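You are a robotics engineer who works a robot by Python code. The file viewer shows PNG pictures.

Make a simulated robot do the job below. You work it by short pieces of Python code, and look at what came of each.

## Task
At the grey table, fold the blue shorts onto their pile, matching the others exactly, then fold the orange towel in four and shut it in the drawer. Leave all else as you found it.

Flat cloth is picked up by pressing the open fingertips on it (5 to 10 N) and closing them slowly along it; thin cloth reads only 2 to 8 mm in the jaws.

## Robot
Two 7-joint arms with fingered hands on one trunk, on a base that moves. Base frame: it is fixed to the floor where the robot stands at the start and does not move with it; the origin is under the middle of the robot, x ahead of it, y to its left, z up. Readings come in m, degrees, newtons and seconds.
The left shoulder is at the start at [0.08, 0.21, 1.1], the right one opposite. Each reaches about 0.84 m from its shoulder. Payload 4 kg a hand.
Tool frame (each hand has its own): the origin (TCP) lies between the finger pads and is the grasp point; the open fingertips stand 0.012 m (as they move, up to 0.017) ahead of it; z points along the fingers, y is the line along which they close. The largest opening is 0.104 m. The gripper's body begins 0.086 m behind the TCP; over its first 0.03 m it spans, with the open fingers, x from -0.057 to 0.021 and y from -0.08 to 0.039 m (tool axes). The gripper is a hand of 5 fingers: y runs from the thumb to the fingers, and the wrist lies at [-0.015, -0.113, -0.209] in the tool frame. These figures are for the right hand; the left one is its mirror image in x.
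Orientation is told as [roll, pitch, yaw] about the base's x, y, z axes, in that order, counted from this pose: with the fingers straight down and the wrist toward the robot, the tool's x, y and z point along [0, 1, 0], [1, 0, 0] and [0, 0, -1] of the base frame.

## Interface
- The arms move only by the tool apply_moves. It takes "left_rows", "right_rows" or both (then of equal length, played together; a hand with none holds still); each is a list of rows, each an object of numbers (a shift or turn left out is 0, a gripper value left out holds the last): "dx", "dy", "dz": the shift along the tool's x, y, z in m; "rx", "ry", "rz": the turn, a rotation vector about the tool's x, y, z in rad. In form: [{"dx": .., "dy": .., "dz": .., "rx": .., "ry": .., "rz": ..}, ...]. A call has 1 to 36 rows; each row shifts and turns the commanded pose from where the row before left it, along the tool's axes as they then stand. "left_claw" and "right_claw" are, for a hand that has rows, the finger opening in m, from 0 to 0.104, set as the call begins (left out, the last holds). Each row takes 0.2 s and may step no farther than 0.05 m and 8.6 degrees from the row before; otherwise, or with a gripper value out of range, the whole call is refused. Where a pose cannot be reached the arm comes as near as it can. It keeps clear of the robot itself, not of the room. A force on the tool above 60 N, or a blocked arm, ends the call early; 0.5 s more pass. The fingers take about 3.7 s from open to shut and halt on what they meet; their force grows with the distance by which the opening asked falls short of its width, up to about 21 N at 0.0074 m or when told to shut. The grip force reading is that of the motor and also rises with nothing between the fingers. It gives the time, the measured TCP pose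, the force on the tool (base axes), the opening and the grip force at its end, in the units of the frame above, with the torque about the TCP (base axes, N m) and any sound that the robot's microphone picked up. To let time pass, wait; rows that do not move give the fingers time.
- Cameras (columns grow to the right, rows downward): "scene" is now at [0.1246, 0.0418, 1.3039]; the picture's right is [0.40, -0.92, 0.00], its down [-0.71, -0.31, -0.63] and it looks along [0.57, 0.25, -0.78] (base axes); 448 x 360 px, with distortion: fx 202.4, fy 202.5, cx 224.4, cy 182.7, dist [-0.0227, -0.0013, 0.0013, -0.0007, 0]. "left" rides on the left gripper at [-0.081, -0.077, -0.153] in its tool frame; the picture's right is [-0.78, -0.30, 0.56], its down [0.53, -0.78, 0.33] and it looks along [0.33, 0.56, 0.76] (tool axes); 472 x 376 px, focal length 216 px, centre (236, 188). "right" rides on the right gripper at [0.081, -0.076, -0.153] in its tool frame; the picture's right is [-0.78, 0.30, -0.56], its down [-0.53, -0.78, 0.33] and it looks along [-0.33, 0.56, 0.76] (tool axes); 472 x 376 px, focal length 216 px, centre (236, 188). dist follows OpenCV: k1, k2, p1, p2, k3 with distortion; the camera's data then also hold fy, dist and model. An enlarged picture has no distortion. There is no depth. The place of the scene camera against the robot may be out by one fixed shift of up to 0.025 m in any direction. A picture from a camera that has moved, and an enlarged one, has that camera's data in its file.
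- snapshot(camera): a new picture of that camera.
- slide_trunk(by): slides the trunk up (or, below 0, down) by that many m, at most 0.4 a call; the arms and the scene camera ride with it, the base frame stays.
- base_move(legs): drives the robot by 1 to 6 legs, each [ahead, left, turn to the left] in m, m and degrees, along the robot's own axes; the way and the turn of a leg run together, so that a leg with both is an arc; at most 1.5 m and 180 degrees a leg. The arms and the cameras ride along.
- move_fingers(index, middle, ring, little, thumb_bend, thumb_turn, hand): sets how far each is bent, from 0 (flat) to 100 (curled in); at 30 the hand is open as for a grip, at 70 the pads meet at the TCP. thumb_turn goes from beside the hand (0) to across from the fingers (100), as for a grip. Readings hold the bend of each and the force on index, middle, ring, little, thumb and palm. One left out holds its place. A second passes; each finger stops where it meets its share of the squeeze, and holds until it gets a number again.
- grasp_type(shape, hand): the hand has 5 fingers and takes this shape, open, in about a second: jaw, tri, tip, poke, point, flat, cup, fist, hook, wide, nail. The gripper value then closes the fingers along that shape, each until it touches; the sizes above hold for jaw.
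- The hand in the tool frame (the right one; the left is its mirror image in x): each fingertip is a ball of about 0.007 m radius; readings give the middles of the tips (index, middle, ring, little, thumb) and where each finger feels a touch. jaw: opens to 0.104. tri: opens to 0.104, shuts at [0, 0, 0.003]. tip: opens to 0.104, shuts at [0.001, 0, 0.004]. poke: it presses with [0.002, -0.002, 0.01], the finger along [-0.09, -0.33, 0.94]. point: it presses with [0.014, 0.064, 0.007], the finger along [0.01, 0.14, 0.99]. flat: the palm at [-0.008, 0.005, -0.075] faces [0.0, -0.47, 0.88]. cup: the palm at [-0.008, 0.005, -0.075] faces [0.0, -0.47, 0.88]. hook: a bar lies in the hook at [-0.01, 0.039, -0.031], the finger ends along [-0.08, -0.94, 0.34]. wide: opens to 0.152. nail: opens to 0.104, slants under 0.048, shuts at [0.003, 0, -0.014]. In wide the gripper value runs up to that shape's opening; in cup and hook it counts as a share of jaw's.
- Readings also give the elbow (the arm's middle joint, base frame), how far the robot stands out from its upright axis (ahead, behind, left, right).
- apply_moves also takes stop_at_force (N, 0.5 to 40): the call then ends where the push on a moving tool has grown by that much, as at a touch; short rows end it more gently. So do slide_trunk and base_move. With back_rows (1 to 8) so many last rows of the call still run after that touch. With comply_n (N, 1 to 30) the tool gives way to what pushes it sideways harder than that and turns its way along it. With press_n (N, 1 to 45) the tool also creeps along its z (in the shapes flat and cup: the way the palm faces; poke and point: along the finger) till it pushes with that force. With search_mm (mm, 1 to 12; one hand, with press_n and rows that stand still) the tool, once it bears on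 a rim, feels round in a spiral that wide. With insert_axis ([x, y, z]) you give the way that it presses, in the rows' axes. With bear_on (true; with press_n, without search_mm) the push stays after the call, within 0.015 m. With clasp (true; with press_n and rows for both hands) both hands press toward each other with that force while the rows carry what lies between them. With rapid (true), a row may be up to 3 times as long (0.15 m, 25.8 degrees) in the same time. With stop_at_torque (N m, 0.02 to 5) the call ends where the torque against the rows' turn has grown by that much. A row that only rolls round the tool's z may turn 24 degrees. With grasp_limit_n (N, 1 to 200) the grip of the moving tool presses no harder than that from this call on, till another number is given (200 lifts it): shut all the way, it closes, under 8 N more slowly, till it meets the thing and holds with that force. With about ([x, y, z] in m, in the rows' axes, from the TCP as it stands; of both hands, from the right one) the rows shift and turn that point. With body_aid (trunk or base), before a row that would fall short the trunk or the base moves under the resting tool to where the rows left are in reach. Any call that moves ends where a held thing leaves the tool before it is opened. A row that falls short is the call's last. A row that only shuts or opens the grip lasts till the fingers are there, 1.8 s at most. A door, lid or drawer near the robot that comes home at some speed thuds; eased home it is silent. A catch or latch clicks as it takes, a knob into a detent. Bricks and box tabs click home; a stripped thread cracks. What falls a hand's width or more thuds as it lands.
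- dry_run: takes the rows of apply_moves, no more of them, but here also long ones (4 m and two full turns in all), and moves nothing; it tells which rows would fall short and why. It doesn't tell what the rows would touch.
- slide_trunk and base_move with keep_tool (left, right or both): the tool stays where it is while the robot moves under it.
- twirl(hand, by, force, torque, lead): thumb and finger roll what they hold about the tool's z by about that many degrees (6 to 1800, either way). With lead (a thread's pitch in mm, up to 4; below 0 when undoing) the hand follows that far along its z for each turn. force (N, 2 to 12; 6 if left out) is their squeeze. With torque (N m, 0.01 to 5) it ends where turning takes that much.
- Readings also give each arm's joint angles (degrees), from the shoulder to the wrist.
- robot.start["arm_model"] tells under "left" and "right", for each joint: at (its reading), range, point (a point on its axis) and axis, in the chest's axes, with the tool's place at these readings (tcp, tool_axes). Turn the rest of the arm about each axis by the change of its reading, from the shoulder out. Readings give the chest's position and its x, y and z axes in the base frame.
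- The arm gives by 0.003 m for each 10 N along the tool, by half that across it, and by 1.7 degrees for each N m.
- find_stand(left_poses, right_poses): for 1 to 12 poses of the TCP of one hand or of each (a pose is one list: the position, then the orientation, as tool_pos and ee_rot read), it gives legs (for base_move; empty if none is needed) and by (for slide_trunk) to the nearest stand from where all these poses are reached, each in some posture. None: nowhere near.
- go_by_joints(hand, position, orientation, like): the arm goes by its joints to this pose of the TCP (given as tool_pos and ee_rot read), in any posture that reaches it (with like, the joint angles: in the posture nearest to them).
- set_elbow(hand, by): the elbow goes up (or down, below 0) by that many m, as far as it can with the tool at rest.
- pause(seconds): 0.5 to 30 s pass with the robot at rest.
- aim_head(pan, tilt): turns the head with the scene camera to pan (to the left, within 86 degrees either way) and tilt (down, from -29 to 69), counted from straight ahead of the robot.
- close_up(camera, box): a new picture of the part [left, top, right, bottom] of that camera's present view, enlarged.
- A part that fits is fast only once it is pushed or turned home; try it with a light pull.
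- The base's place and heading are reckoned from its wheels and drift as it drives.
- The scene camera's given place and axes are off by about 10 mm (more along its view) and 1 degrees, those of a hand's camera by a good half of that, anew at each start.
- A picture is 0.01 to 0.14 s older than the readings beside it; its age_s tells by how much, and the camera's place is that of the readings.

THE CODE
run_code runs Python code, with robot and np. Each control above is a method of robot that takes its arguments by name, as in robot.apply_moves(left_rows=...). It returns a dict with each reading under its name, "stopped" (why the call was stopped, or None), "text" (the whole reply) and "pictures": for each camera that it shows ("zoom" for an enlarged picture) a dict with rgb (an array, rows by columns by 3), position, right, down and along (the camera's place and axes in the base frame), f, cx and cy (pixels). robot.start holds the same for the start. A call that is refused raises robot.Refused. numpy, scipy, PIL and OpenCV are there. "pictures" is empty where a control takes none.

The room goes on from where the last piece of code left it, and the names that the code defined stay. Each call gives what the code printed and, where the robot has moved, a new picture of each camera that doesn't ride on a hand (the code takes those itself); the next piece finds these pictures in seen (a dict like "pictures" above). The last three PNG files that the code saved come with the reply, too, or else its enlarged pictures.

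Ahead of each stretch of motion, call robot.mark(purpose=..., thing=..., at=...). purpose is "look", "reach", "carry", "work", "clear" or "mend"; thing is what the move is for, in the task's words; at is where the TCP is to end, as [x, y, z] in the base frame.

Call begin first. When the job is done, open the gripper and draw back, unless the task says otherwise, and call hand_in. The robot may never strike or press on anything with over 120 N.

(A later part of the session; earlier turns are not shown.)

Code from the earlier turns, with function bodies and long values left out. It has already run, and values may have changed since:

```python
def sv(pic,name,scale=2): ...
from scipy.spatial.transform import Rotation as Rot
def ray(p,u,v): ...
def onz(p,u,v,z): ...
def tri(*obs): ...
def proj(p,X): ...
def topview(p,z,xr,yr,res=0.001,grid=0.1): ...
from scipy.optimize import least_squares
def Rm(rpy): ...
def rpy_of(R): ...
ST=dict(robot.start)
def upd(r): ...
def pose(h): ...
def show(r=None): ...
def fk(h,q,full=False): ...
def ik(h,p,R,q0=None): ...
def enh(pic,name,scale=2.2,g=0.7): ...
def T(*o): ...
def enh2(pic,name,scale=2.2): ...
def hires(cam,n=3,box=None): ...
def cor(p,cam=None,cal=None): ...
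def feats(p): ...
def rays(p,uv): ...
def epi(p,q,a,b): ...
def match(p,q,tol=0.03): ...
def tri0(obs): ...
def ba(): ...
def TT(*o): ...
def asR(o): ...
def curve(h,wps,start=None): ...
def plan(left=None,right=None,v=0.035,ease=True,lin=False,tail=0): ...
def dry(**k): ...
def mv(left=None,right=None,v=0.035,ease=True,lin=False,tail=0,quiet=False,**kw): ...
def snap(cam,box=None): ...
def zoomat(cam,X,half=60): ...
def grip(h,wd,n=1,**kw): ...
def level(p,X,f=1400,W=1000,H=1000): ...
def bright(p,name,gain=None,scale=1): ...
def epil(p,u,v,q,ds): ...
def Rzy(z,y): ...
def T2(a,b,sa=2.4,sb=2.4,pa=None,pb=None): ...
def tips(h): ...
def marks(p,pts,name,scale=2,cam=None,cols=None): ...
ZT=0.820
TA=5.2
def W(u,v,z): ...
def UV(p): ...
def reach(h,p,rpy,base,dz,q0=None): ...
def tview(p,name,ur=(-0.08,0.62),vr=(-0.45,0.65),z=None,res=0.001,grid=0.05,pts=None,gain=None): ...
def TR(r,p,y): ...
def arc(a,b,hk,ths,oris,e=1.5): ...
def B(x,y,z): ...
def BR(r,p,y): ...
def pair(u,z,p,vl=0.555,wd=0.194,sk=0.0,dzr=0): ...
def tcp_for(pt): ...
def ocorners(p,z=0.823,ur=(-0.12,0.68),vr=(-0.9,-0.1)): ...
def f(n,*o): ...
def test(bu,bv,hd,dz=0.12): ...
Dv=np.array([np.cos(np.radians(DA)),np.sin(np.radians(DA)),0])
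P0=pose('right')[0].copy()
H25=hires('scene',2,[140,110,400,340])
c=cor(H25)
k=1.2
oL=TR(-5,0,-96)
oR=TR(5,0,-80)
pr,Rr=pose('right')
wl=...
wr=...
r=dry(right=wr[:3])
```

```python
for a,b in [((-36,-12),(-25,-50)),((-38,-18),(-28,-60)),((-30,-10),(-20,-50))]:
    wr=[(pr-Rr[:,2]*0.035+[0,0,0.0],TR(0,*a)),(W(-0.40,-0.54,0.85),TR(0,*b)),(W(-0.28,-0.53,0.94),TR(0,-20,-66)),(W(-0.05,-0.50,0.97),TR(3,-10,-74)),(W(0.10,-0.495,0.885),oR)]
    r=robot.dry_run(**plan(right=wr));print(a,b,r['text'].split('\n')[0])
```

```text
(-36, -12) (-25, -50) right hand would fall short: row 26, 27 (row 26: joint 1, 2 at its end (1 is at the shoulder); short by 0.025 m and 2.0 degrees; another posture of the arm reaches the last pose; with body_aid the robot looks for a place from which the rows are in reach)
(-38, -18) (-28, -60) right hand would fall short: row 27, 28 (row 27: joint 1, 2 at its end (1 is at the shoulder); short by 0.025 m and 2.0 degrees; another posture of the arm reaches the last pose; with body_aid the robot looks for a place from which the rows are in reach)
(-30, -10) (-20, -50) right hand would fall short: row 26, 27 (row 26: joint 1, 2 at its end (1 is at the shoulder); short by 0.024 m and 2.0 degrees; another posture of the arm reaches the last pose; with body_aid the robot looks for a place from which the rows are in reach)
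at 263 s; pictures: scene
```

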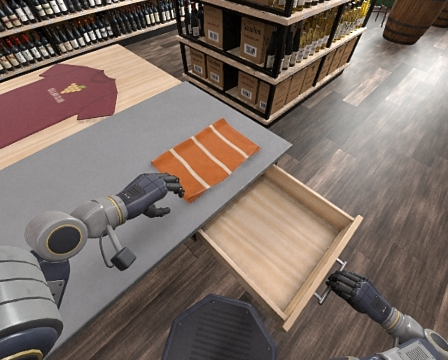

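```python
robot.mark(purpose='clear',thing='drawer',at=list(W(-0.30,-0.53,0.95)))
r=grip('right',0.045,1)
wr=[(pr-Rr[:,2]*0.035,TR(0,-36,-12)),(W(-0.40,-0.54,0.85),TR(0,-25,-50)),(W(-0.30,-0.53,0.95),TR(0,-20,-66))]
wl=[(W(0.06,-0.28,0.955),TR(0,-24,-82)),(W(0.20,-0.42,0.96),TR(-3,-10,-90)),(W(0.28,-0.502,0.89),oL)]
r=dry(left=wl,right=wr)
if 'every row' in r['text']:
    robot.mark(purpose='reach',thing='orange towel',at=list(W(0.28,-0.502,0.835)))
    mv(left=wl,right=wr,left_claw=0.055,right_claw=0.055)
def jpath(h,q1):
    q0=np.array(ST[h+'_joint angles']);Rb=Rot.from_euler('z',ST['robot x, y, heading'][2],degrees=True).as_matrix();c=np.array(ST['chest position'])
    for s in np.linspace(0,1,7):
        p,R,pts=fk(h,q0+(q1-q0)*s,True);print(UV(Rb@p+c),'wrist',UV(Rb@pts[5]+c),'elbow',UV(Rb@pts[3]+c))
x=reach('right',W(0.10,-0.495,0.92),oR,ST['robot x, y, heading'],0.09,[-29,45,-15,57,-23,-80,71]);print(x);jpath('right',x[0])
```

```text
15 right hand would fall short: row 15 (row 15: the arm would meet the robot's body; short by 0.005 m and 0.0 degrees; the last pose is in reach with the trunk moved by 0.05 m; with body_aid the robot looks for a place from which the rows are in reach)
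left fingertips at the last pose, as now bent (base frame): [[0.824, 0.251, 0.887], [0.841, 0.252, 0.886], [0.858, 0.251, 0.888], [0.873, 0.249, 0.898], [0.831, 0.302, 0.887]]
right fingertips at the last pose, as now bent (base frame): [[0.275, 0.173, 0.956], [0.261, 0.165, 0.956], [0.247, 0.157, 0.959], [0.231, 0.152, 0.972], [0.243, 0.22, 0.936]]
(array([-34.,  54., -15.,  60., -21., -94.,  67.]), np.float64(0.0), np.float64(0.0), array([0.32, 0.37, 1.  ]))
[-0.3809 -0.4974  0.7159] wrist [-0.609  -0.5146  0.7833] elbow [-0.4611 -0.2753  0.8896]
[-0.3758 -0.4946  0.6988] wrist [-0.546  -0.6013  0.8273] elbow [-0.4783 -0.3163  0.895 ]
[-0.3544 -0.523   0.7045] wrist [-0.4389 -0.6627  0.8783] elbow [-0.4672 -0.3646  0.9058]
[-0.2918 -0.563   0.7267] wrist [-0.3019 -0.6779  0.9355] elbow [-0.4268 -0.4047  0.9219]
[-0.1847 -0.5878  0.7652] wrist [-0.1586 -0.6347  0.9976] elbow [-0.364  -0.422   0.9429]
[-0.0458 -0.5719  0.8281] wrist [-0.0362 -0.5334  1.0633] elbow [-0.2921 -0.407   0.9684]
[ 0.0952 -0.4947  0.9256] wrist [ 0.0405 -0.3869  1.1312] elbow [-0.2274 -0.3574  0.9979]
at 264 s; pictures: scene
```

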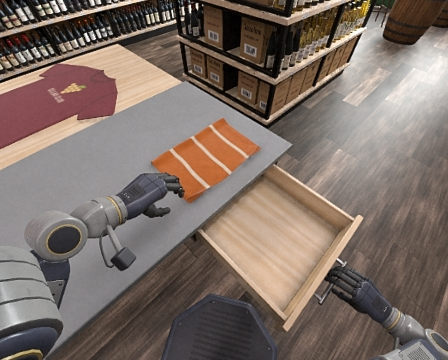

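```python
pr,Rr=pose('right')
wr=[(pr-Rr[:,2]*0.035,TR(0,-36,-12)),(W(-0.39,-0.56,0.85),TR(0,-25,-50)),(W(-0.29,-0.60,0.96),TR(0,-20,-64))]
r=dry(left=wl,right=wr)
if 'every row' in r['text']:
    robot.mark(purpose='reach',thing='orange towel',at=list(W(0.28,-0.502,0.835)))
    mv(left=wl,right=wr,left_claw=0.055,right_claw=0.055)
    jpath('right',x[0])
```

```text
15 every row is in reach
left fingertips at the last pose, as now bent (base frame): [[0.824, 0.251, 0.886], [0.841, 0.252, 0.886], [0.858, 0.251, 0.887], [0.873, 0.249, 0.898], [0.83, 0.302, 0.887]]
right fingertips at the last pose, as now bent (base frame): [[0.292, 0.105, 0.965], [0.278, 0.096, 0.965], [0.264, 0.088, 0.969], [0.249, 0.082, 0.982], [0.258, 0.15, 0.946]]
stopped: None t 270.0
left [0.8303, 0.2758, 0.8892] [-5.1, -0.2, -90.6] F [3.4, 1.0, -0.1] w 0.0529 g 0.1 q [15.7, 62.7, -3.7, 35.6, 36.0, -79.4, -53.1] el [0.628, 0.568, 1.035]
right [0.2725, 0.1262, 0.9592] [0.0, -19.7, -58.8] F [2.5, 2.5, 0.8] w 0.0546 g 0.1 q [67.4, 3.5, -52.0, 133.6, 7.4, -79.0, -2.8] el [0.075, 0.445, 0.89]
base [0.2063, 0.6387, -50.1] chest [0.2042, 0.6371, 1.19]
[-0.2896 -0.5997  0.9603] wrist [-0.3816 -0.4469  1.1186] elbow [-0.4559 -0.2665  0.8898]
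[-0.2537 -0.6186  0.9159] wrist [-0.3329 -0.4874  1.0986] elbow [-0.4664 -0.3125  0.8936]
[-0.2068 -0.6365  0.892 ] wrist [-0.2709 -0.5159  1.0875] elbow [-0.4505 -0.36    0.9034]
[-0.1431 -0.6437  0.8859] wrist [-0.1965 -0.5264  1.0866] elbow [-0.4099 -0.3967  0.9191]
[-0.0647 -0.6285  0.8929] wrist [-0.1137 -0.5121  1.0952] elbow [-0.3514 -0.4122  0.9404]
[ 0.0197 -0.5809  0.9078] wrist [-0.0306 -0.467   1.1112] elbow [-0.2858 -0.4001  0.967 ]
[ 0.0968 -0.4961  0.9261] wrist [ 0.0421 -0.3884  1.1317] elbow [-0.2259 -0.3588  0.9984]
at 270 s; pictures: scene
```

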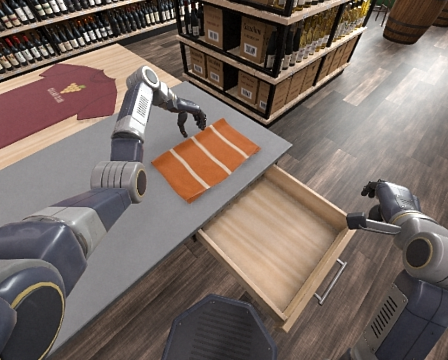

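```python
robot.mark(purpose='reach',thing='orange towel',at=list(W(0.10,-0.495,0.835)))
r=upd(robot.go_by_joints(hand='right',position=list(map(float,W(0.105,-0.497,0.905))),orientation=list(map(float,oR)),like=list(map(float,x[0]))));show(r)
LA=snap('left');RA=snap('right')
tview(LA,'a.png',ur=(0.0,0.4),vr=(-0.75,-0.25),z=0.826,gain=1.1,res=0.0006);tview(RA,'b.png',ur=(0.0,0.4),vr=(-0.75,-0.25),z=0.826,gain=1.1,res=0.0006)
tview(H25,'c.png',ur=(0.0,0.4),vr=(-0.75,-0.25),z=0.826,gain=1.1,res=0.0006)
```

```text
stopped: None t 274.0
left [0.8308, 0.276, 0.8889] [-5.1, -0.2, -90.6] F [2.9, 1.4, 0.3] w 0.0529 g 0.1 q [15.7, 62.6, -3.7, 35.9, 36.0, -79.6, -52.9] el [0.627, 0.568, 1.034]
right [0.6559, 0.2645, 0.9052] [4.8, -0.1, -74.6] F [1.5, 0.0, 0.3] w 0.0546 g 0.0 q [-35.5, 53.9, -12.7, 56.2, -22.6, -90.8, 66.8] el [0.314, 0.381, 0.997]
base [0.2063, 0.6387, -50.1] chest [0.2057, 0.6371, 1.19]
at 274 s; pictures: scene, a.png, b.png, c.png
```

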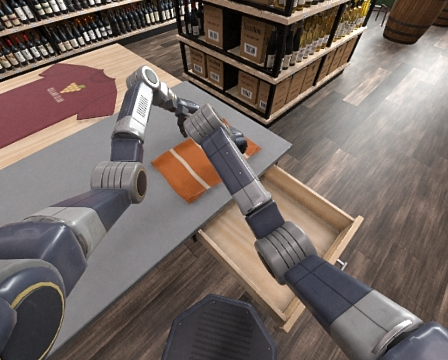

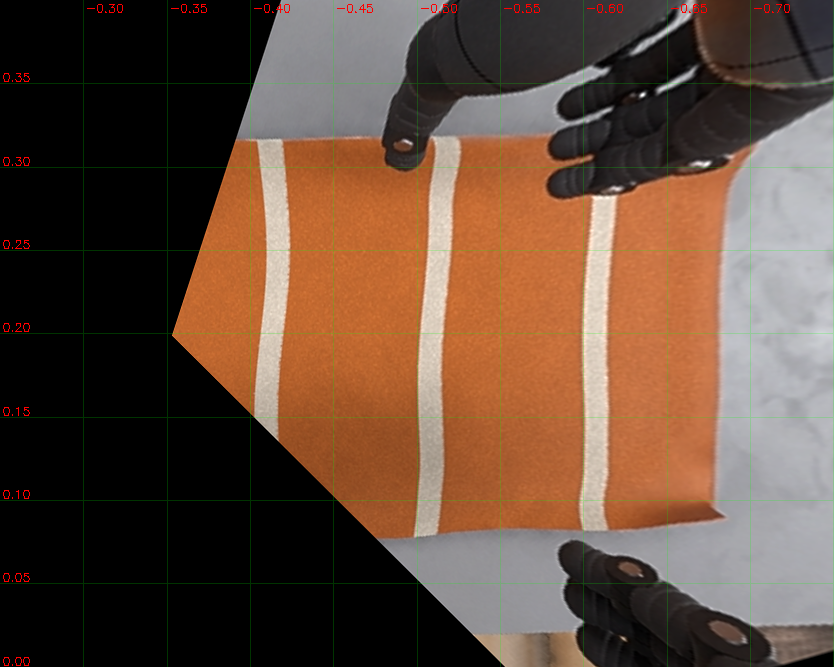

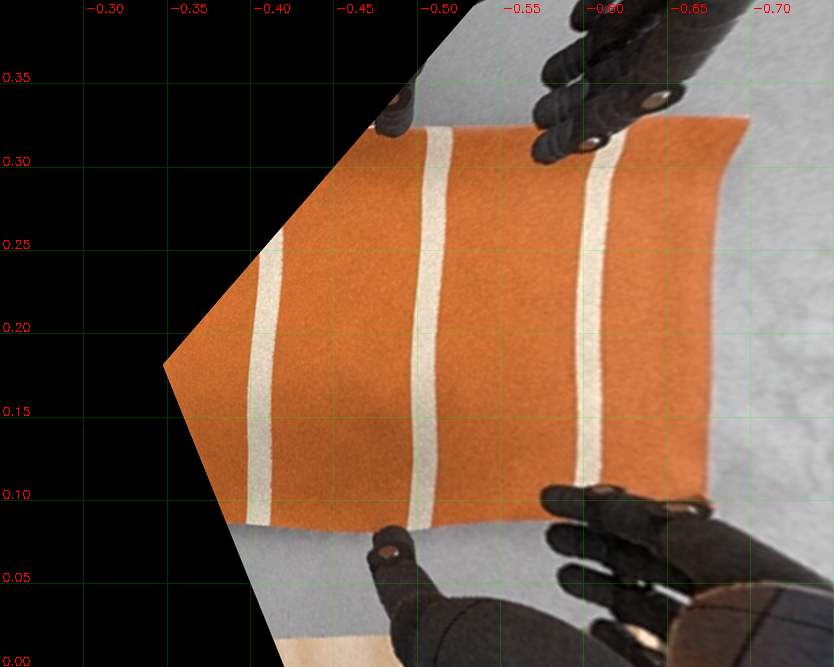

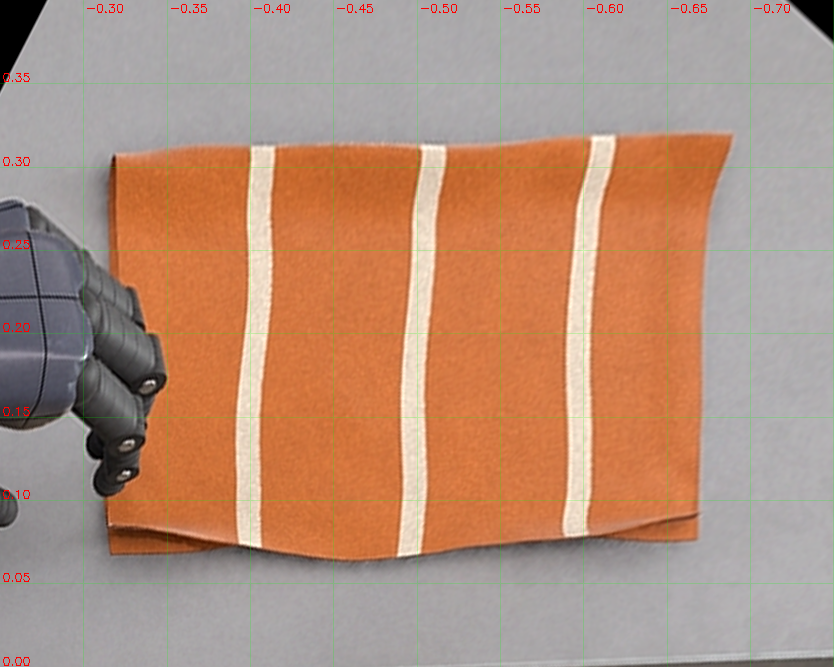

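```python
oL=TR(-5,0,-98);oR=TR(5,0,-78)
wl=[(W(0.292,-0.505,0.837),oL)];wr=[(W(0.124,-0.500,0.837),oR)]
r=dry(left=wl,right=wr,v=0.012)
if 'every row' in r['text']:
    r=mv(left=[(W(0.292,-0.505,0.85),oL)],right=[(W(0.124,-0.500,0.85),oR)],v=0.02,quiet=True)
    r=mv(left=wl,right=wr,v=0.012,stop_at_force=8,quiet=True)
    r=upd(robot.apply_moves(left_rows=[{'dx':0.}]*6,right_rows=[{'dx':0.}]*6,press_n=8));show(r)
    print([UV(t) for t in tips('left')],[UV(t) for t in tips('right')])
```

```text
8 every row is in reach
left fingertips at the last pose, as now bent (base frame): [[0.834, 0.239, 0.834], [0.851, 0.24, 0.834], [0.868, 0.238, 0.835], [0.883, 0.235, 0.846], [0.843, 0.309, 0.835]]
right fingertips at the last pose, as now bent (base frame): [[0.691, 0.233, 0.833], [0.675, 0.228, 0.832], [0.659, 0.222, 0.833], [0.644, 0.215, 0.845], [0.664, 0.298, 0.834]]
stopped: None t 279.3
left [0.8427, 0.2723, 0.8329] [-4.8, -0.3, -92.7] F [2.2, 1.0, 7.4] w 0.0543 g 0.0 q [15.4, 66.4, -2.4, 17.7, 37.9, -69.3, -64.3] el [0.634, 0.561, 1.052]
right [0.6751, 0.2627, 0.8345] [5.2, -0.4, -73.0] F [-1.0, 0.3, 8.2] w 0.0546 g 0.0 q [-36.3, 52.8, -13.1, 43.6, -22.9, -77.5, 72.0] el [0.311, 0.385, 0.993]
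base [0.2063, 0.6387, -50.1] chest [0.204, 0.6385, 1.1901]
[array([ 0.2811, -0.54  ,  0.8294]), array([ 0.2975, -0.5413,  0.828 ]), array([ 0.3142, -0.5448,  0.8303]), array([ 0.3299, -0.5494,  0.8423]), array([ 0.2967, -0.4713,  0.8298])] [array([ 0.1377, -0.5334,  0.8314]), array([ 0.1202, -0.5363,  0.8297]), array([ 0.1049, -0.5404,  0.8318]), array([ 0.0884, -0.5456,  0.8429]), array([ 0.1176, -0.4646,  0.8316])]
at 279 s; pictures: scene
```

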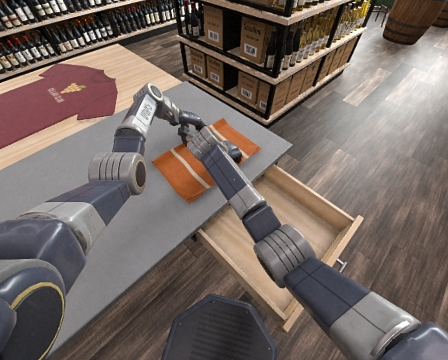

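```python
robot.mark(purpose='work',thing='orange towel',at=list(W(0.29,-0.505,1.04)))
r=grip('both',0.0,8,press_n=8);show(r);print(ST['left_bend'],ST['right_bend'])
sv(snap('left'),'a.png',2)
r=mv(left=[(W(0.292,-0.505,0.92),TR(-5,-8,-98))],right=[(W(0.123,-0.500,0.92),TR(5,-8,-78))],v=0.02)
sv(snap('left'),'b.png',2);sv(snap('right'),'c.png',2)
```

```text
stopped: None t 283.7
left [0.841, 0.2713, 0.8334] [-5.0, -0.1, -92.8] F [0.0, -0.3, 8.2] w 0.0 g 21.0 q [15.2, 66.8, -2.5, 17.0, 37.9, -69.3, -64.1] el [0.635, 0.56, 1.054]
right [0.6758, 0.2637, 0.8353] [5.3, -0.2, -72.7] F [0.7, 2.0, 8.1] w 0.0 g 21.2 q [-36.3, 52.8, -13.0, 43.6, -22.7, -77.4, 71.7] el [0.312, 0.385, 0.993]
base [0.2063, 0.6387, -50.1] chest [0.2036, 0.6384, 1.1901]
[68.0, 70.0, 72.0, 72.0, 68.0, 100.0] [69.0, 70.0, 72.0, 72.0, 69.0, 100.0]
stopped: None t 285.5
left [0.8427, 0.2758, 0.9144] [-5.2, -7.4, -92.6] F [0.9, 0.0, -1.4] w 0.0 g 21.7 q [17.5, 63.4, 0.2, 36.2, 40.4, -80.5, -58.7] el [0.633, 0.572, 1.038]
right [0.6734, 0.2624, 0.9155] [4.6, -7.9, -72.7] F [0.3, 2.3, 0.7] w 0.0 g 21.1 q [-36.8, 54.3, -15.8, 54.4, -27.6, -87.1, 68.6] el [0.317, 0.384, 1.0]
base [0.2063, 0.6387, -50.1] chest [0.2059, 0.6372, 1.19]
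at 286 s; pictures: scene, a.png, b.png, c.png
```

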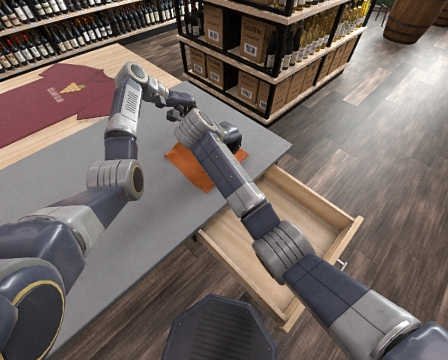

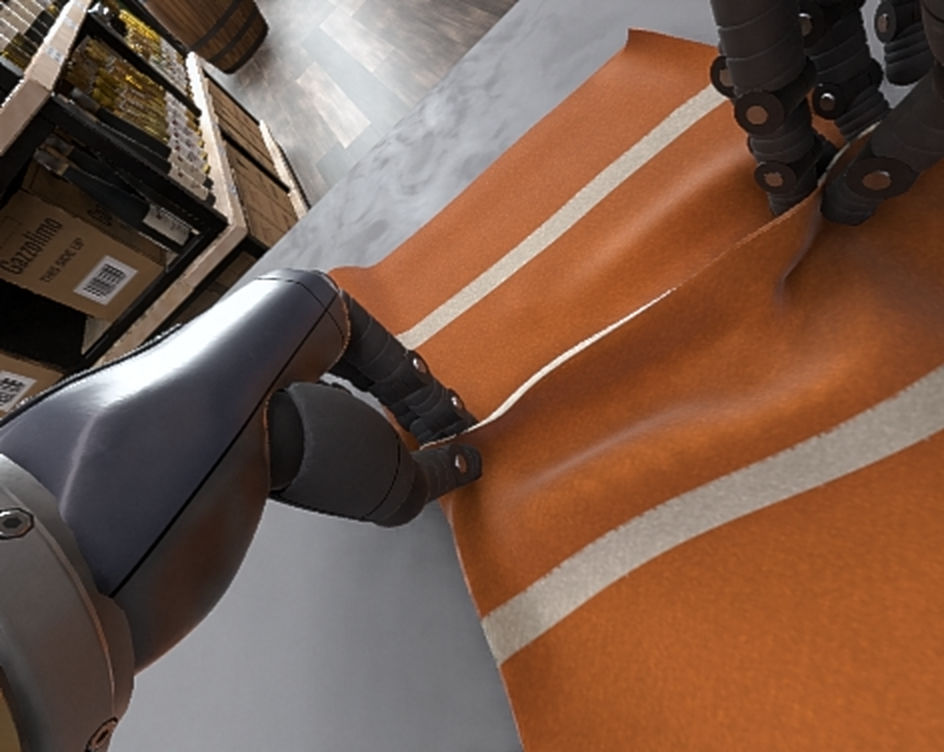

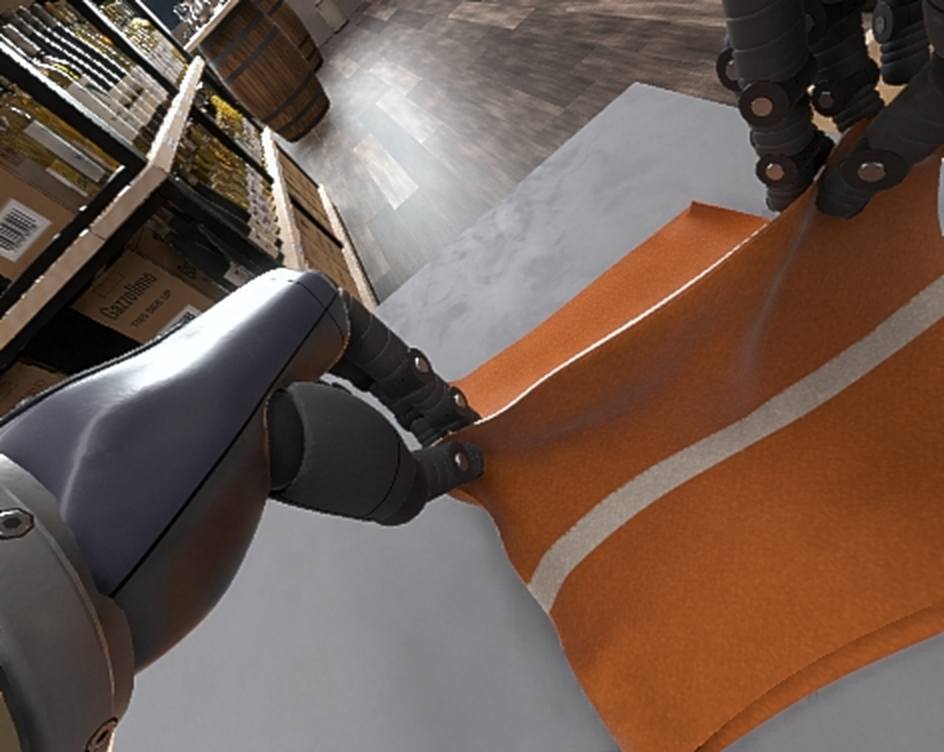

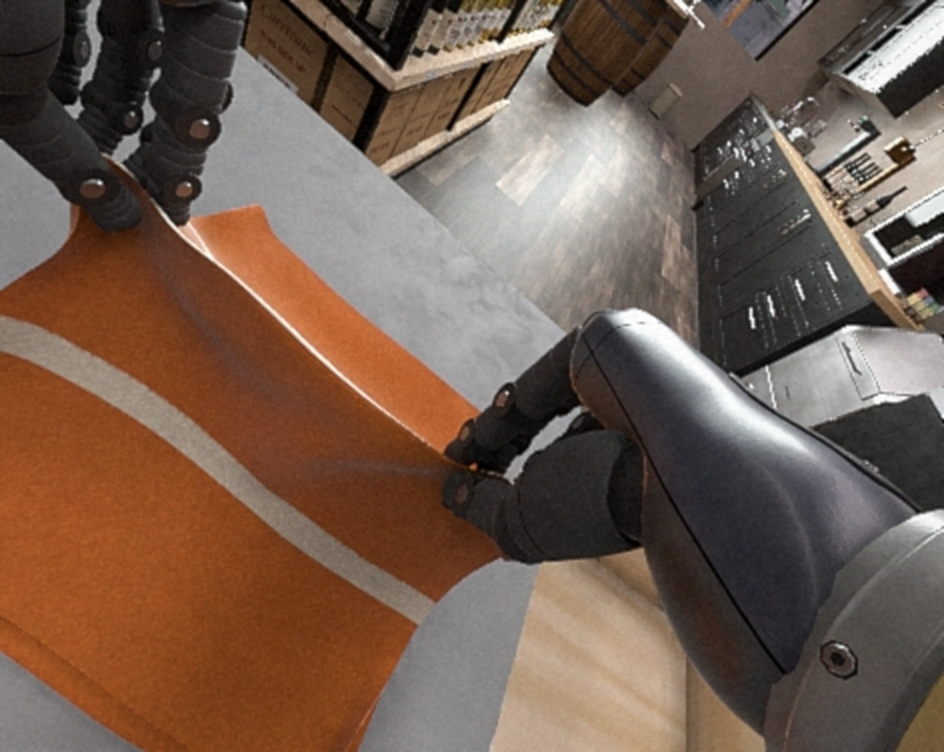

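```python
def pairB(x,y,z,ang,p,wd=0.168):
    a=np.radians(ang);d=np.array([-np.sin(a),np.cos(a)])*wd/2
    return (B(x+d[0],y+d[1],z),BR(-5,p,ang-10)),(B(x-d[0],y-d[1],z),BR(5,p,ang+10))
s1=((W(0.292,-0.505,1.02),TR(-5,-20,-98)),(W(0.123,-0.500,1.02),TR(5,-20,-78)))
s2=pairB(0.62,0.10,1.06,-17,-28);s3=pairB(0.60,0.0,1.06,0,-28)
wl=[s1[0],s2[0],s3[0]];wr=[s1[1],s2[1],s3[1]]
r=dry(left=wl,right=wr,v=0.03)
if 'every row' in r['text']:
    robot.mark(purpose='carry',thing='orange towel',at=list(W(-0.1,-0.41,1.06)))
    r=mv(left=wl,right=wr,v=0.03,tail=1)
    sv(snap('left'),'a.png',2);sv(snap('scene',[170,60,370,260]),'b.png',2.2)
# base path check (table frame)
def simlegs(legs):
    u,v=UV(ST['robot x, y, heading'][:2]+[0])[:2];h=ST['robot x, y, heading'][2]-TA
    for a,l,t in legs:
        for i in range(20):
            hh=np.radians(h+t/40);u+=(a*np.cos(hh)-l*np.sin(hh))/20;v+=(a*np.sin(hh)+l*np.cos(hh))/20;h+=t/20
            if i%5==4: print(round(u,3),round(v,3),round(h,1),'gap',round(np.hypot(max(-0.385-u,0),max(v+0.28,0)),3))
simlegs([[-0.25,-0.235,20],[0.045,-0.37,37.4]])
```

```text
13 every row is in reach
left fingertips at the last pose, as now bent (base frame): [[0.652, 0.224, 1.058], [0.669, 0.231, 1.058], [0.681, 0.246, 1.058], [0.693, 0.257, 1.069], [0.651, 0.239, 1.052]]
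right fingertips at the last pose, as now bent (base frame): [[0.534, 0.126, 1.058], [0.525, 0.112, 1.059], [0.509, 0.103, 1.057], [0.496, 0.093, 1.067], [0.521, 0.131, 1.052]]
stopped: None t 289.3
left [0.6561, 0.2322, 1.0596] [-5.1, -28.2, -60.6] F [0.9, 0.8, -0.5] w 0.0 g 21.3 q [-7.4, 37.8, -2.2, 104.4, 5.9, -76.8, 2.4] el [0.505, 0.571, 0.941]
right [0.526, 0.1244, 1.0587] [5.0, -28.0, -40.2] F [1.7, 0.7, 1.4] w 0.0 g 20.7 q [-0.3, 38.5, -13.1, 104.3, 6.8, -76.3, 9.1] el [0.199, 0.309, 0.943]
base [0.2063, 0.6387, -50.1] chest [0.2043, 0.6367, 1.1897]
-0.393 -0.069 -50.3 gap 0.211
-0.479 -0.063 -45.3 gap 0.237
-0.564 -0.063 -40.3 gap 0.281
-0.65 -0.071 -35.3 gap 0.337
-0.687 -0.157 -26.0 gap 0.326
-0.71 -0.247 -16.6 gap 0.327
-0.718 -0.34 -7.3 gap 0.333
-0.711 -0.432 2.1 gap 0.326
at 290 s; pictures: scene, a.png, b.png
```

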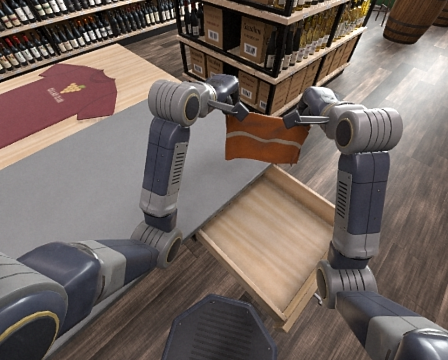

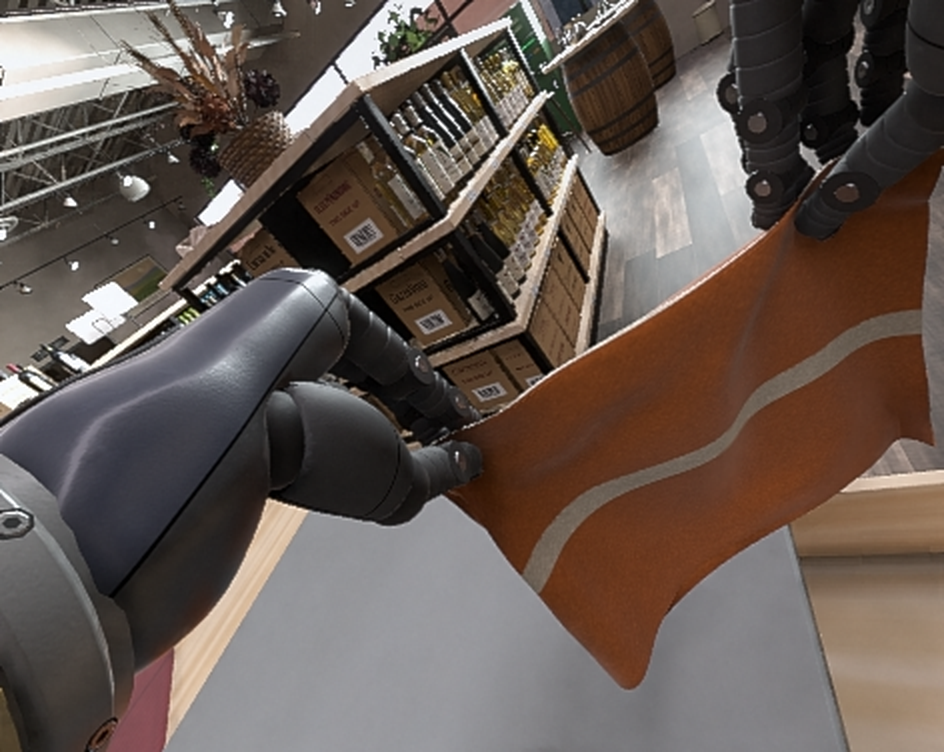

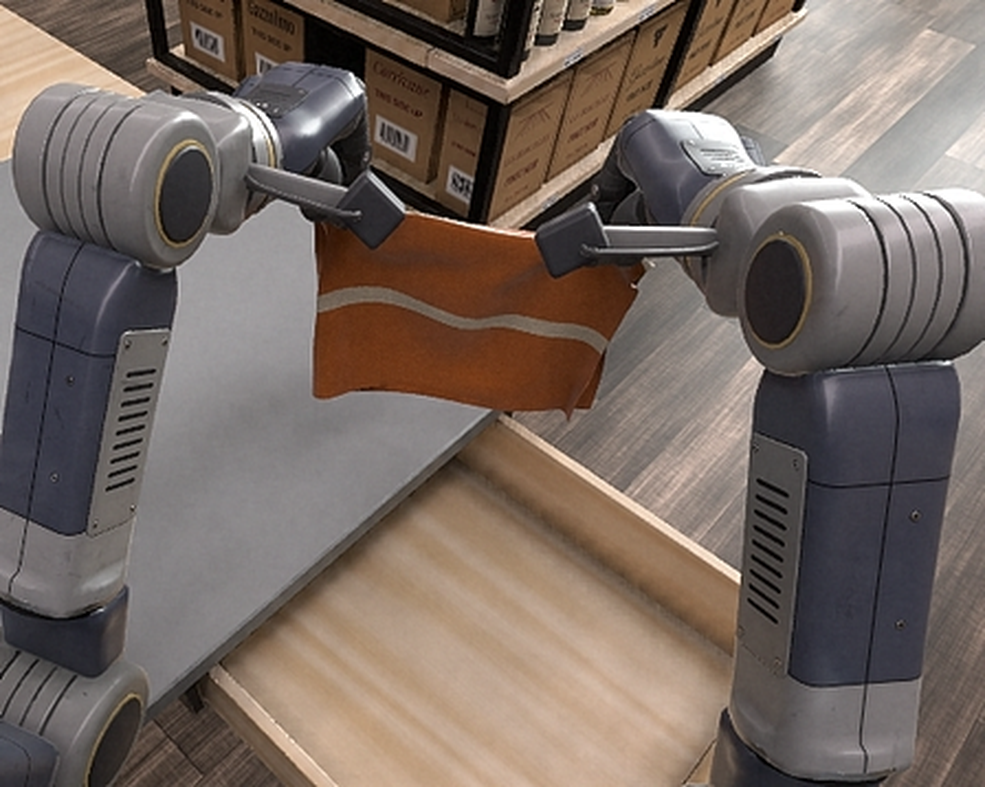

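```python
print('cabinet foot',UV(onz(cor(RA),720/2,370/2,0)))
sv(RA,'a.png',2)
def endlegs(legs):
    u,v=UV(ST['robot x, y, heading'][:2]+[0])[:2];h=ST['robot x, y, heading'][2]-TA
    for a,l,t in legs:
        for i in range(40):
            hh=np.radians(h+t/80);u+=(a*np.cos(hh)-l*np.sin(hh))/40;v+=(a*np.sin(hh)+l*np.cos(hh))/40;h+=t/40
    return np.array([u,v,h])
l1=[-0.20,-0.235,20.]
s=least_squares(lambda x:endlegs([l1,x])-[-0.69,-0.51,2.0],[0,-0.4,37]);legs=[l1,list(map(float,s.x))];print(legs);simlegs(legs)
```

```text
cabinet foot [-1.1477 -2.3065  0.    ]
[[-0.2, -0.235, 20.0], [0.04423861474136516, -0.41521874852990304, 37.29999999999999]]
-0.386 -0.079 -50.3 gap 0.201
-0.463 -0.082 -45.3 gap 0.213
-0.539 -0.091 -40.3 gap 0.244
-0.615 -0.107 -35.3 gap 0.288
-0.658 -0.202 -26.0 gap 0.284
-0.685 -0.302 -16.7 gap 0.3
-0.696 -0.406 -7.3 gap 0.311
-0.69 -0.51 2.0 gap 0.305
at 290 s; pictures: a.png
```

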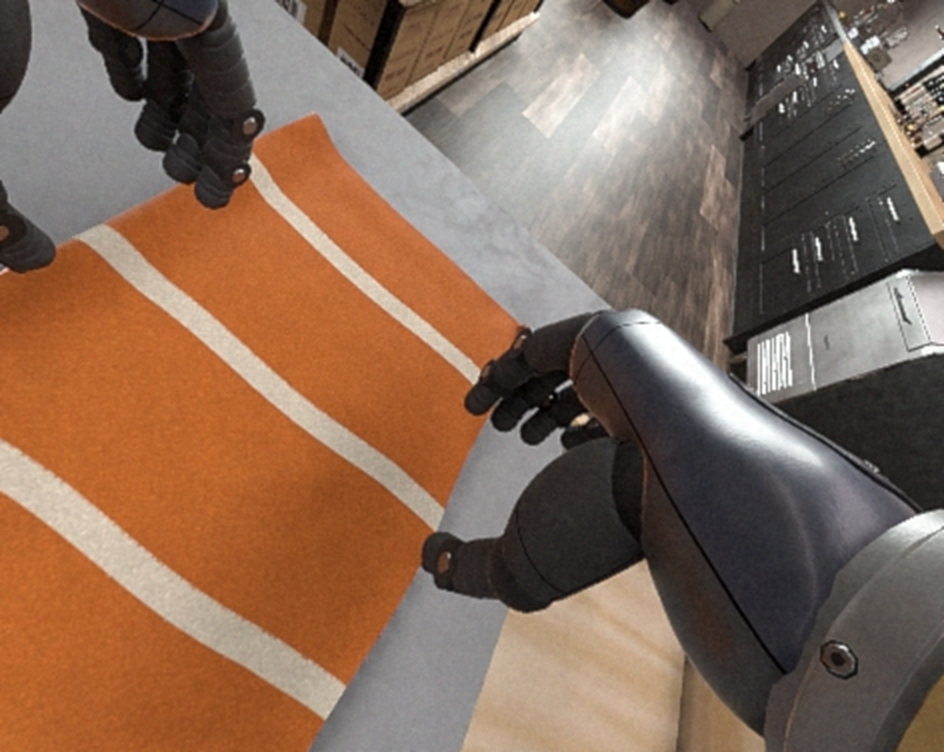

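```python
pts=[UV(onz(cor(RA),u/2,v/2,0)) for u,v in[(730,338),(737,250),(744,140)]];print(pts)
ul=np.polyval(np.polyfit([p[1] for p in pts],[p[0] for p in pts],1),-0.4);print('counter line near the robot',ul)
if ul<-1.08:
    r=upd(robot.base_move(legs=legs));show(r);print(UV(ST['robot x, y, heading'][:2]+[0]),UV(pose('left')[0]),UV(pose('right')[0]))
    H26=hires('scene',2,[150,80,380,320]);sv(H26,'a.png',1.3)
```

```text
[array([-1.1965, -2.6216,  0.    ]), array([-1.1811, -3.5907,  0.    ]), array([-1.1231, -5.7088,  0.    ])]
counter line near the robot -1.2539646028582996
stopped: None t 294.5
left [0.4545, 0.3643, 1.0594] [-5.2, -28.2, -2.4] F [1.2, 0.5, -1.1] w 0.0 g 20.9 q [-7.5, 37.7, -2.2, 104.6, 5.4, -76.8, 2.8] el [0.088, 0.415, 0.94]
right [0.4756, 0.1968, 1.0587] [5.1, -28.0, 17.4] F [-0.2, 1.9, -0.6] w 0.0 g 21.0 q [-0.4, 38.5, -13.1, 104.4, 6.8, -76.3, 9.3] el [0.146, 0.018, 0.943]
base [-0.1298, 0.1948, 7.5] chest [-0.1285, 0.1976, 1.1897]
[-0.6835 -0.4953  0.    ] [-0.0862 -0.3794  1.0594] [-0.0804 -0.5482  1.0587]
at 295 s; pictures: scene, a.png
```

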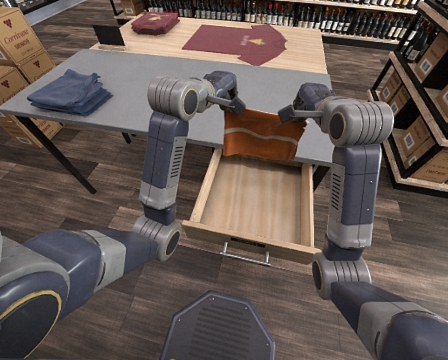

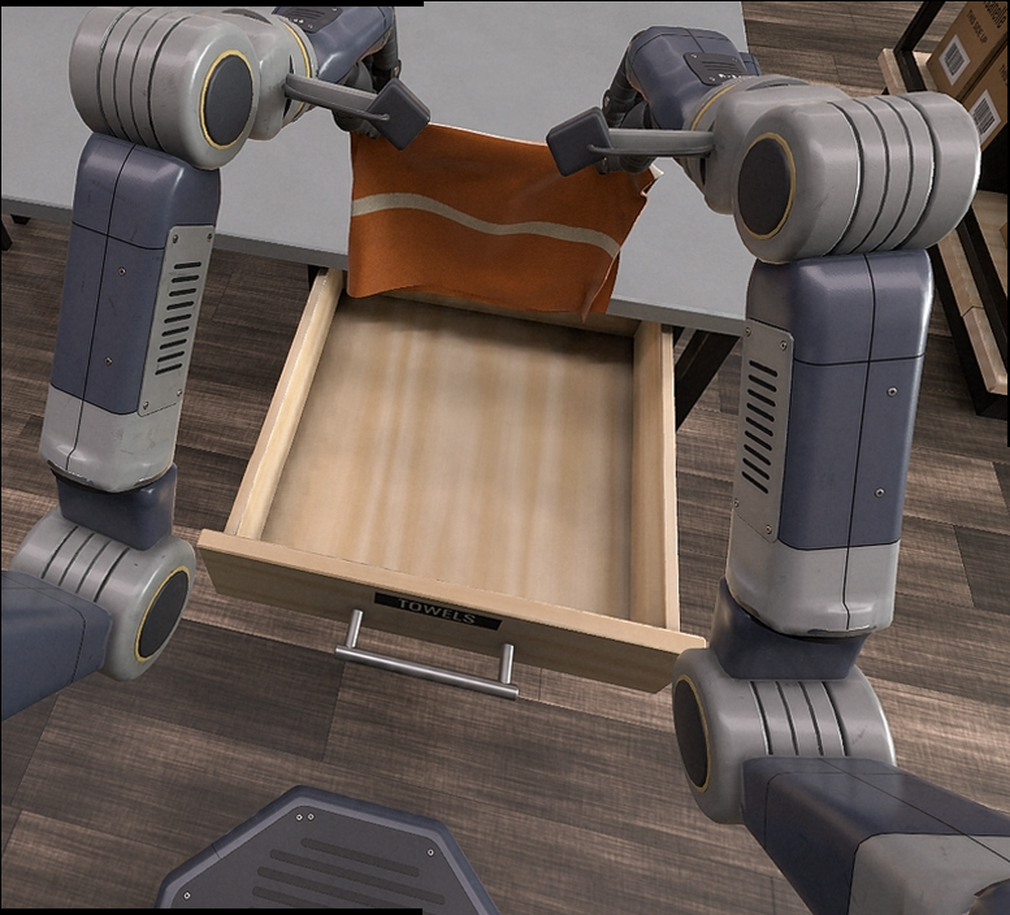

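```python
c=cor(H26);k=1.3
def g(u,v,z): return UV(onz(c,u/k,v/k,z))
print('table edge',g(300,246,ZT),g(745,320,ZT))
print('front top inner',g(203,529,0.79),g(705,638,0.79),'outer',g(199,543,0.79))
for z in(0.77,0.78): print(z,'L in',g(333,269,z),g(236,535,z),'R in',g(662,324,z),g(668,628,z))
for z in(0.67,0.68,0.69,0.70): print(z,'floor',g(337,303,z),g(261,538,z),g(634,335,z),g(630,620,z))
print('bar',g(336,653,0.717),g(518,692,0.717),'panel bottom',g(217,593,0.675),g(655,694,0.675))
```

```text
table edge [ 0.0064 -0.2731  0.82  ] [ 0.0206 -0.7422  0.82  ]
front top inner [-0.3269 -0.2873  0.79  ] [-0.3107 -0.7115  0.79  ] outer [-0.3402 -0.289   0.79  ]
0.77 L in [ 0.0301 -0.303   0.77  ] [-0.3167 -0.3116  0.77  ] R in [ 0.0426 -0.6764  0.77  ] [-0.3016 -0.6893  0.77  ]
0.78 L in [ 0.0204 -0.3061  0.78  ] [-0.3207 -0.3144  0.78  ] R in [ 0.0327 -0.6733  0.78  ] [-0.3059 -0.686   0.78  ]
0.67 floor [ 0.0681 -0.2952  0.67  ] [-0.2728 -0.3093  0.67  ] [ 0.1133 -0.6734  0.67  ] [-0.2605 -0.6862  0.67  ]
0.68 floor [ 0.0593 -0.2979  0.68  ] [-0.2769 -0.3118  0.68  ] [ 0.1038 -0.6708  0.68  ] [-0.2648 -0.6835  0.68  ]
0.69 floor [ 0.0504 -0.3006  0.69  ] [-0.2809 -0.3143  0.69  ] [ 0.0943 -0.6682  0.69  ] [-0.269  -0.6807  0.69  ]
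0.7 floor [ 0.0416 -0.3033  0.7   ] [-0.285  -0.3168  0.7   ] [ 0.0848 -0.6656  0.7   ] [-0.2733 -0.6779  0.7   ]
bar [-0.3791 -0.4222  0.717 ] [-0.3699 -0.5829  0.717 ] panel bottom [-0.3421 -0.2879  0.675 ] [-0.3266 -0.7103  0.675 ]
at 295 s; pictures: none, as the robot has not moved
```

```python
def pairD(u,z,p,vl=-0.40):
    dv=(u+0.1)*0.035
    return (W(u-0.003,vl+dv,z),TR(-5,p,-8)),(W(u+0.003,vl-0.168+dv,z),TR(5,p,12))
seq=[pairD(-0.04,0.97,-36),pairD(-0.025,0.865,-38),pairD(-0.055,0.815,-33),pairD(-0.115,0.76,-25),pairD(-0.165,0.725,-19)]
r=dry(left=[s[0] for s in seq]+[pairD(-0.182,0.705,-18)[0]],right=[s[1] for s in seq]+[pairD(-0.182,0.705,-18)[1]],v=0.022)
if 'every row' in r['text']:
    robot.mark(purpose='carry',thing='orange towel',at=list(pairD(-0.182,0.705,-18)[0][0]))
    r=mv(left=[s[0] for s in seq],right=[s[1] for s in seq],v=0.022,tail=1)
    LA=snap('left');RA=snap('right');sv(LA,'a.png',2);sv(RA,'b.png',2);SA=snap('scene',[180,135,330,270]);sv(SA,'c.png',2.2)
```

```text
22 every row is in reach
left fingertips at the last pose, as now bent (base frame): [[0.364, 0.323, 0.702], [0.366, 0.342, 0.702], [0.36, 0.359, 0.703], [0.359, 0.375, 0.714], [0.351, 0.333, 0.699]]
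right fingertips at the last pose, as now bent (base frame): [[0.383, 0.172, 0.702], [0.39, 0.157, 0.703], [0.389, 0.138, 0.702], [0.392, 0.122, 0.713], [0.372, 0.163, 0.699]]
stopped: None t 299.9
left [0.3747, 0.3329, 0.7254] [-4.8, -19.1, -2.8] F [1.5, 0.8, -0.1] w 0.0 g 21.4 q [-11.7, 0.4, -4.2, 84.8, -1.7, -29.0, 7.5] el [-0.097, 0.417, 0.89]
right [0.3961, 0.1662, 0.7248] [5.2, -18.8, 17.3] F [2.4, 2.9, 0.7] w 0.0 g 21.3 q [4.1, -0.9, -14.0, 86.1, 7.8, -29.5, -3.7] el [-0.048, -0.008, 0.89]
base [-0.1298, 0.1946, 7.5] chest [-0.1295, 0.1959, 1.1897]
at 300 s; pictures: scene, a.png, b.png, c.png
```

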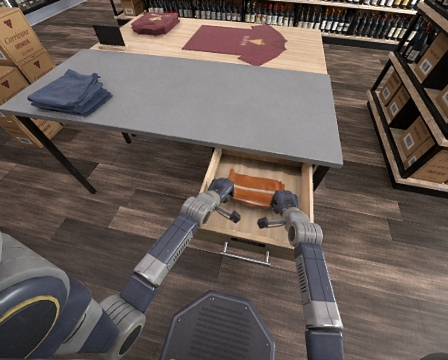

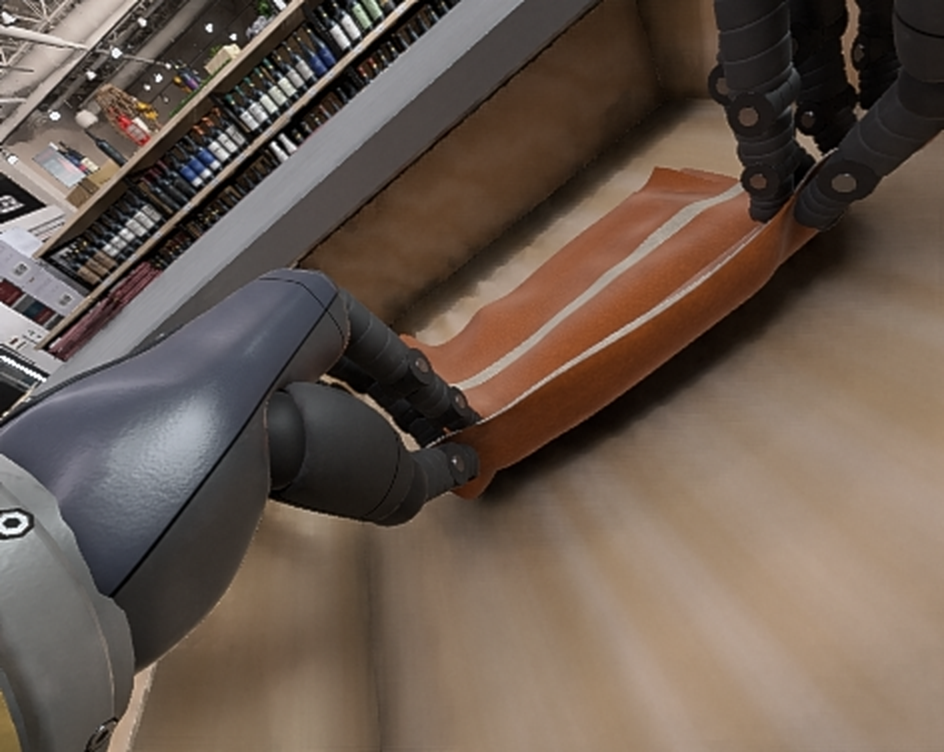

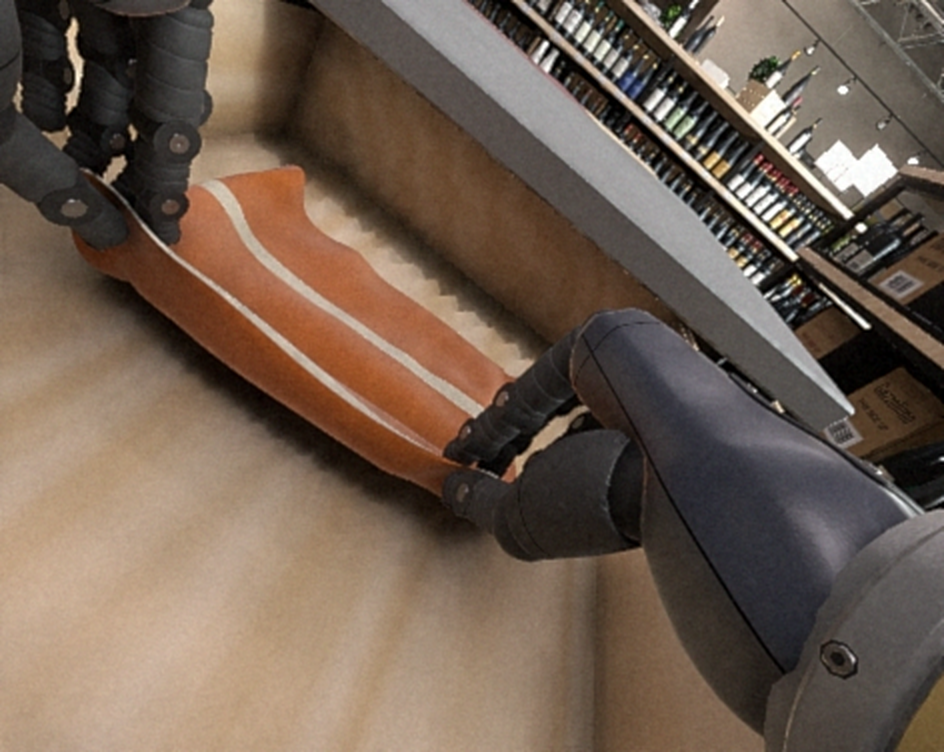

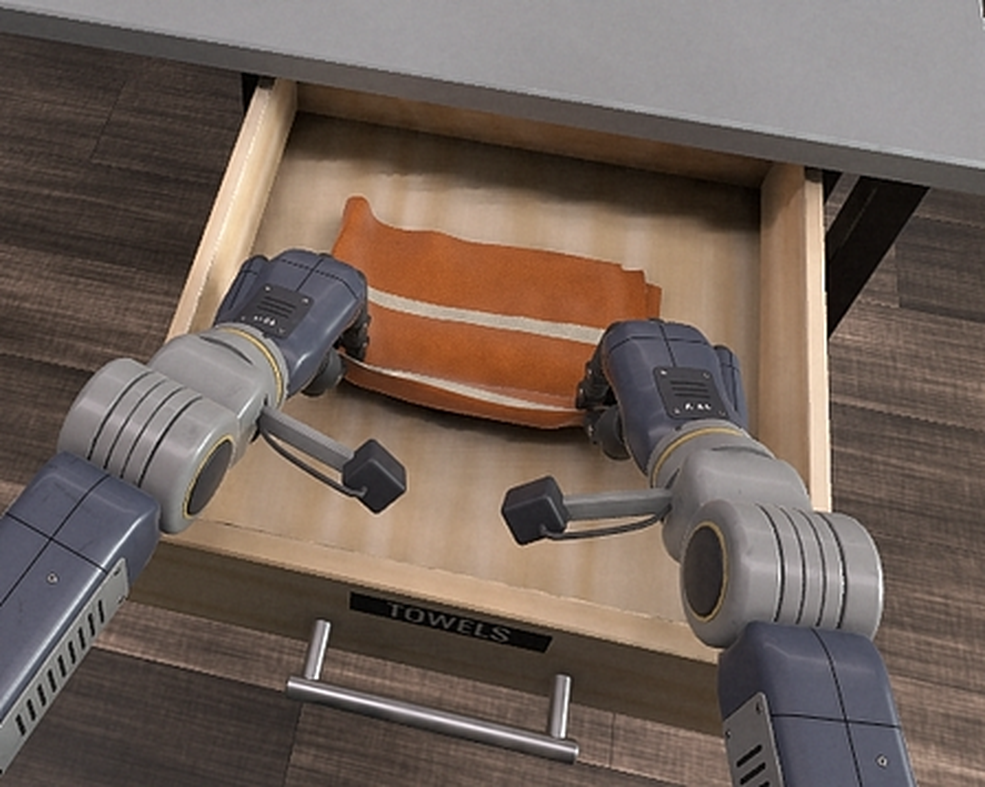

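```python
f('far R corner',(LA,654/2,167/2),(SA,643/2.2,271/2.2));f('far L corner',(RA,302/2,167/2),(SA,357/2.2,197/2.2))
f('floor corner L',(RA,283/2,133/2),(SA,297/2.2,110/2.2));f('floor corner R',(LA,660/2,98/2),(SA,762/2.2,188/2.2))
f('edge kink',(LA,478/2,312/2),(RA,348/2,246/2))
```

```text
far R corner [-0.0227 -0.5883  0.7002] [0.0014, 0.0014]
far L corner [-0.0183 -0.3752  0.7148] [0.0019, 0.0019]
floor corner L [ 0.0852 -0.2968  0.6798] [0.0012, 0.0012]
floor corner R [ 0.0923 -0.6691  0.6883] [0.0006, 0.0006]
edge kink [-0.0506 -0.4396  0.7089] [0.0002, 0.0002]
at 300 s; pictures: none, as the robot has not moved
```

```python
s=pairD(-0.196,0.708,-20)
r=dry(left=[s[0]],right=[s[1]],v=0.01)
r=mv(left=[s[0]],right=[s[1]],v=0.008,stop_at_force=8)
sv(snap('left'),'a.png',2)
robot.mark(purpose='clear',thing='orange towel',at=list(W(-0.2,-0.38,0.88)))
r=grip('both',0.04,2)
sv(snap('left'),'b.png',2);sv(snap('right'),'c.png',2)
```

```text
6 every row is in reach
left fingertips at the last pose, as now bent (base frame): [[0.349, 0.323, 0.705], [0.352, 0.342, 0.705], [0.347, 0.358, 0.706], [0.345, 0.375, 0.717], [0.337, 0.333, 0.702]]
right fingertips at the last pose, as now bent (base frame): [[0.369, 0.171, 0.705], [0.377, 0.156, 0.707], [0.375, 0.137, 0.706], [0.378, 0.121, 0.717], [0.359, 0.163, 0.702]]
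stopped: None t 301.9
left [0.3452, 0.3307, 0.7081] [-5.1, -19.7, -2.6] F [0.2, 2.1, -0.9] w 0.0 g 20.6 q [-11.9, -5.2, -4.8, 86.1, -3.9, -23.9, 9.7] el [-0.127, 0.42, 0.893]
right [0.3659, 0.1638, 0.7086] [4.8, -20.2, 17.2] F [-0.6, 2.2, 1.7] w 0.0 g 21.2 q [3.9, -7.2, -13.8, 87.4, 7.1, -23.2, -5.1] el [-0.081, -0.01, 0.895]
base [-0.1298, 0.1946, 7.5] chest [-0.1299, 0.1959, 1.1897]
at 303 s; pictures: scene, a.png, b.png, c.png
```

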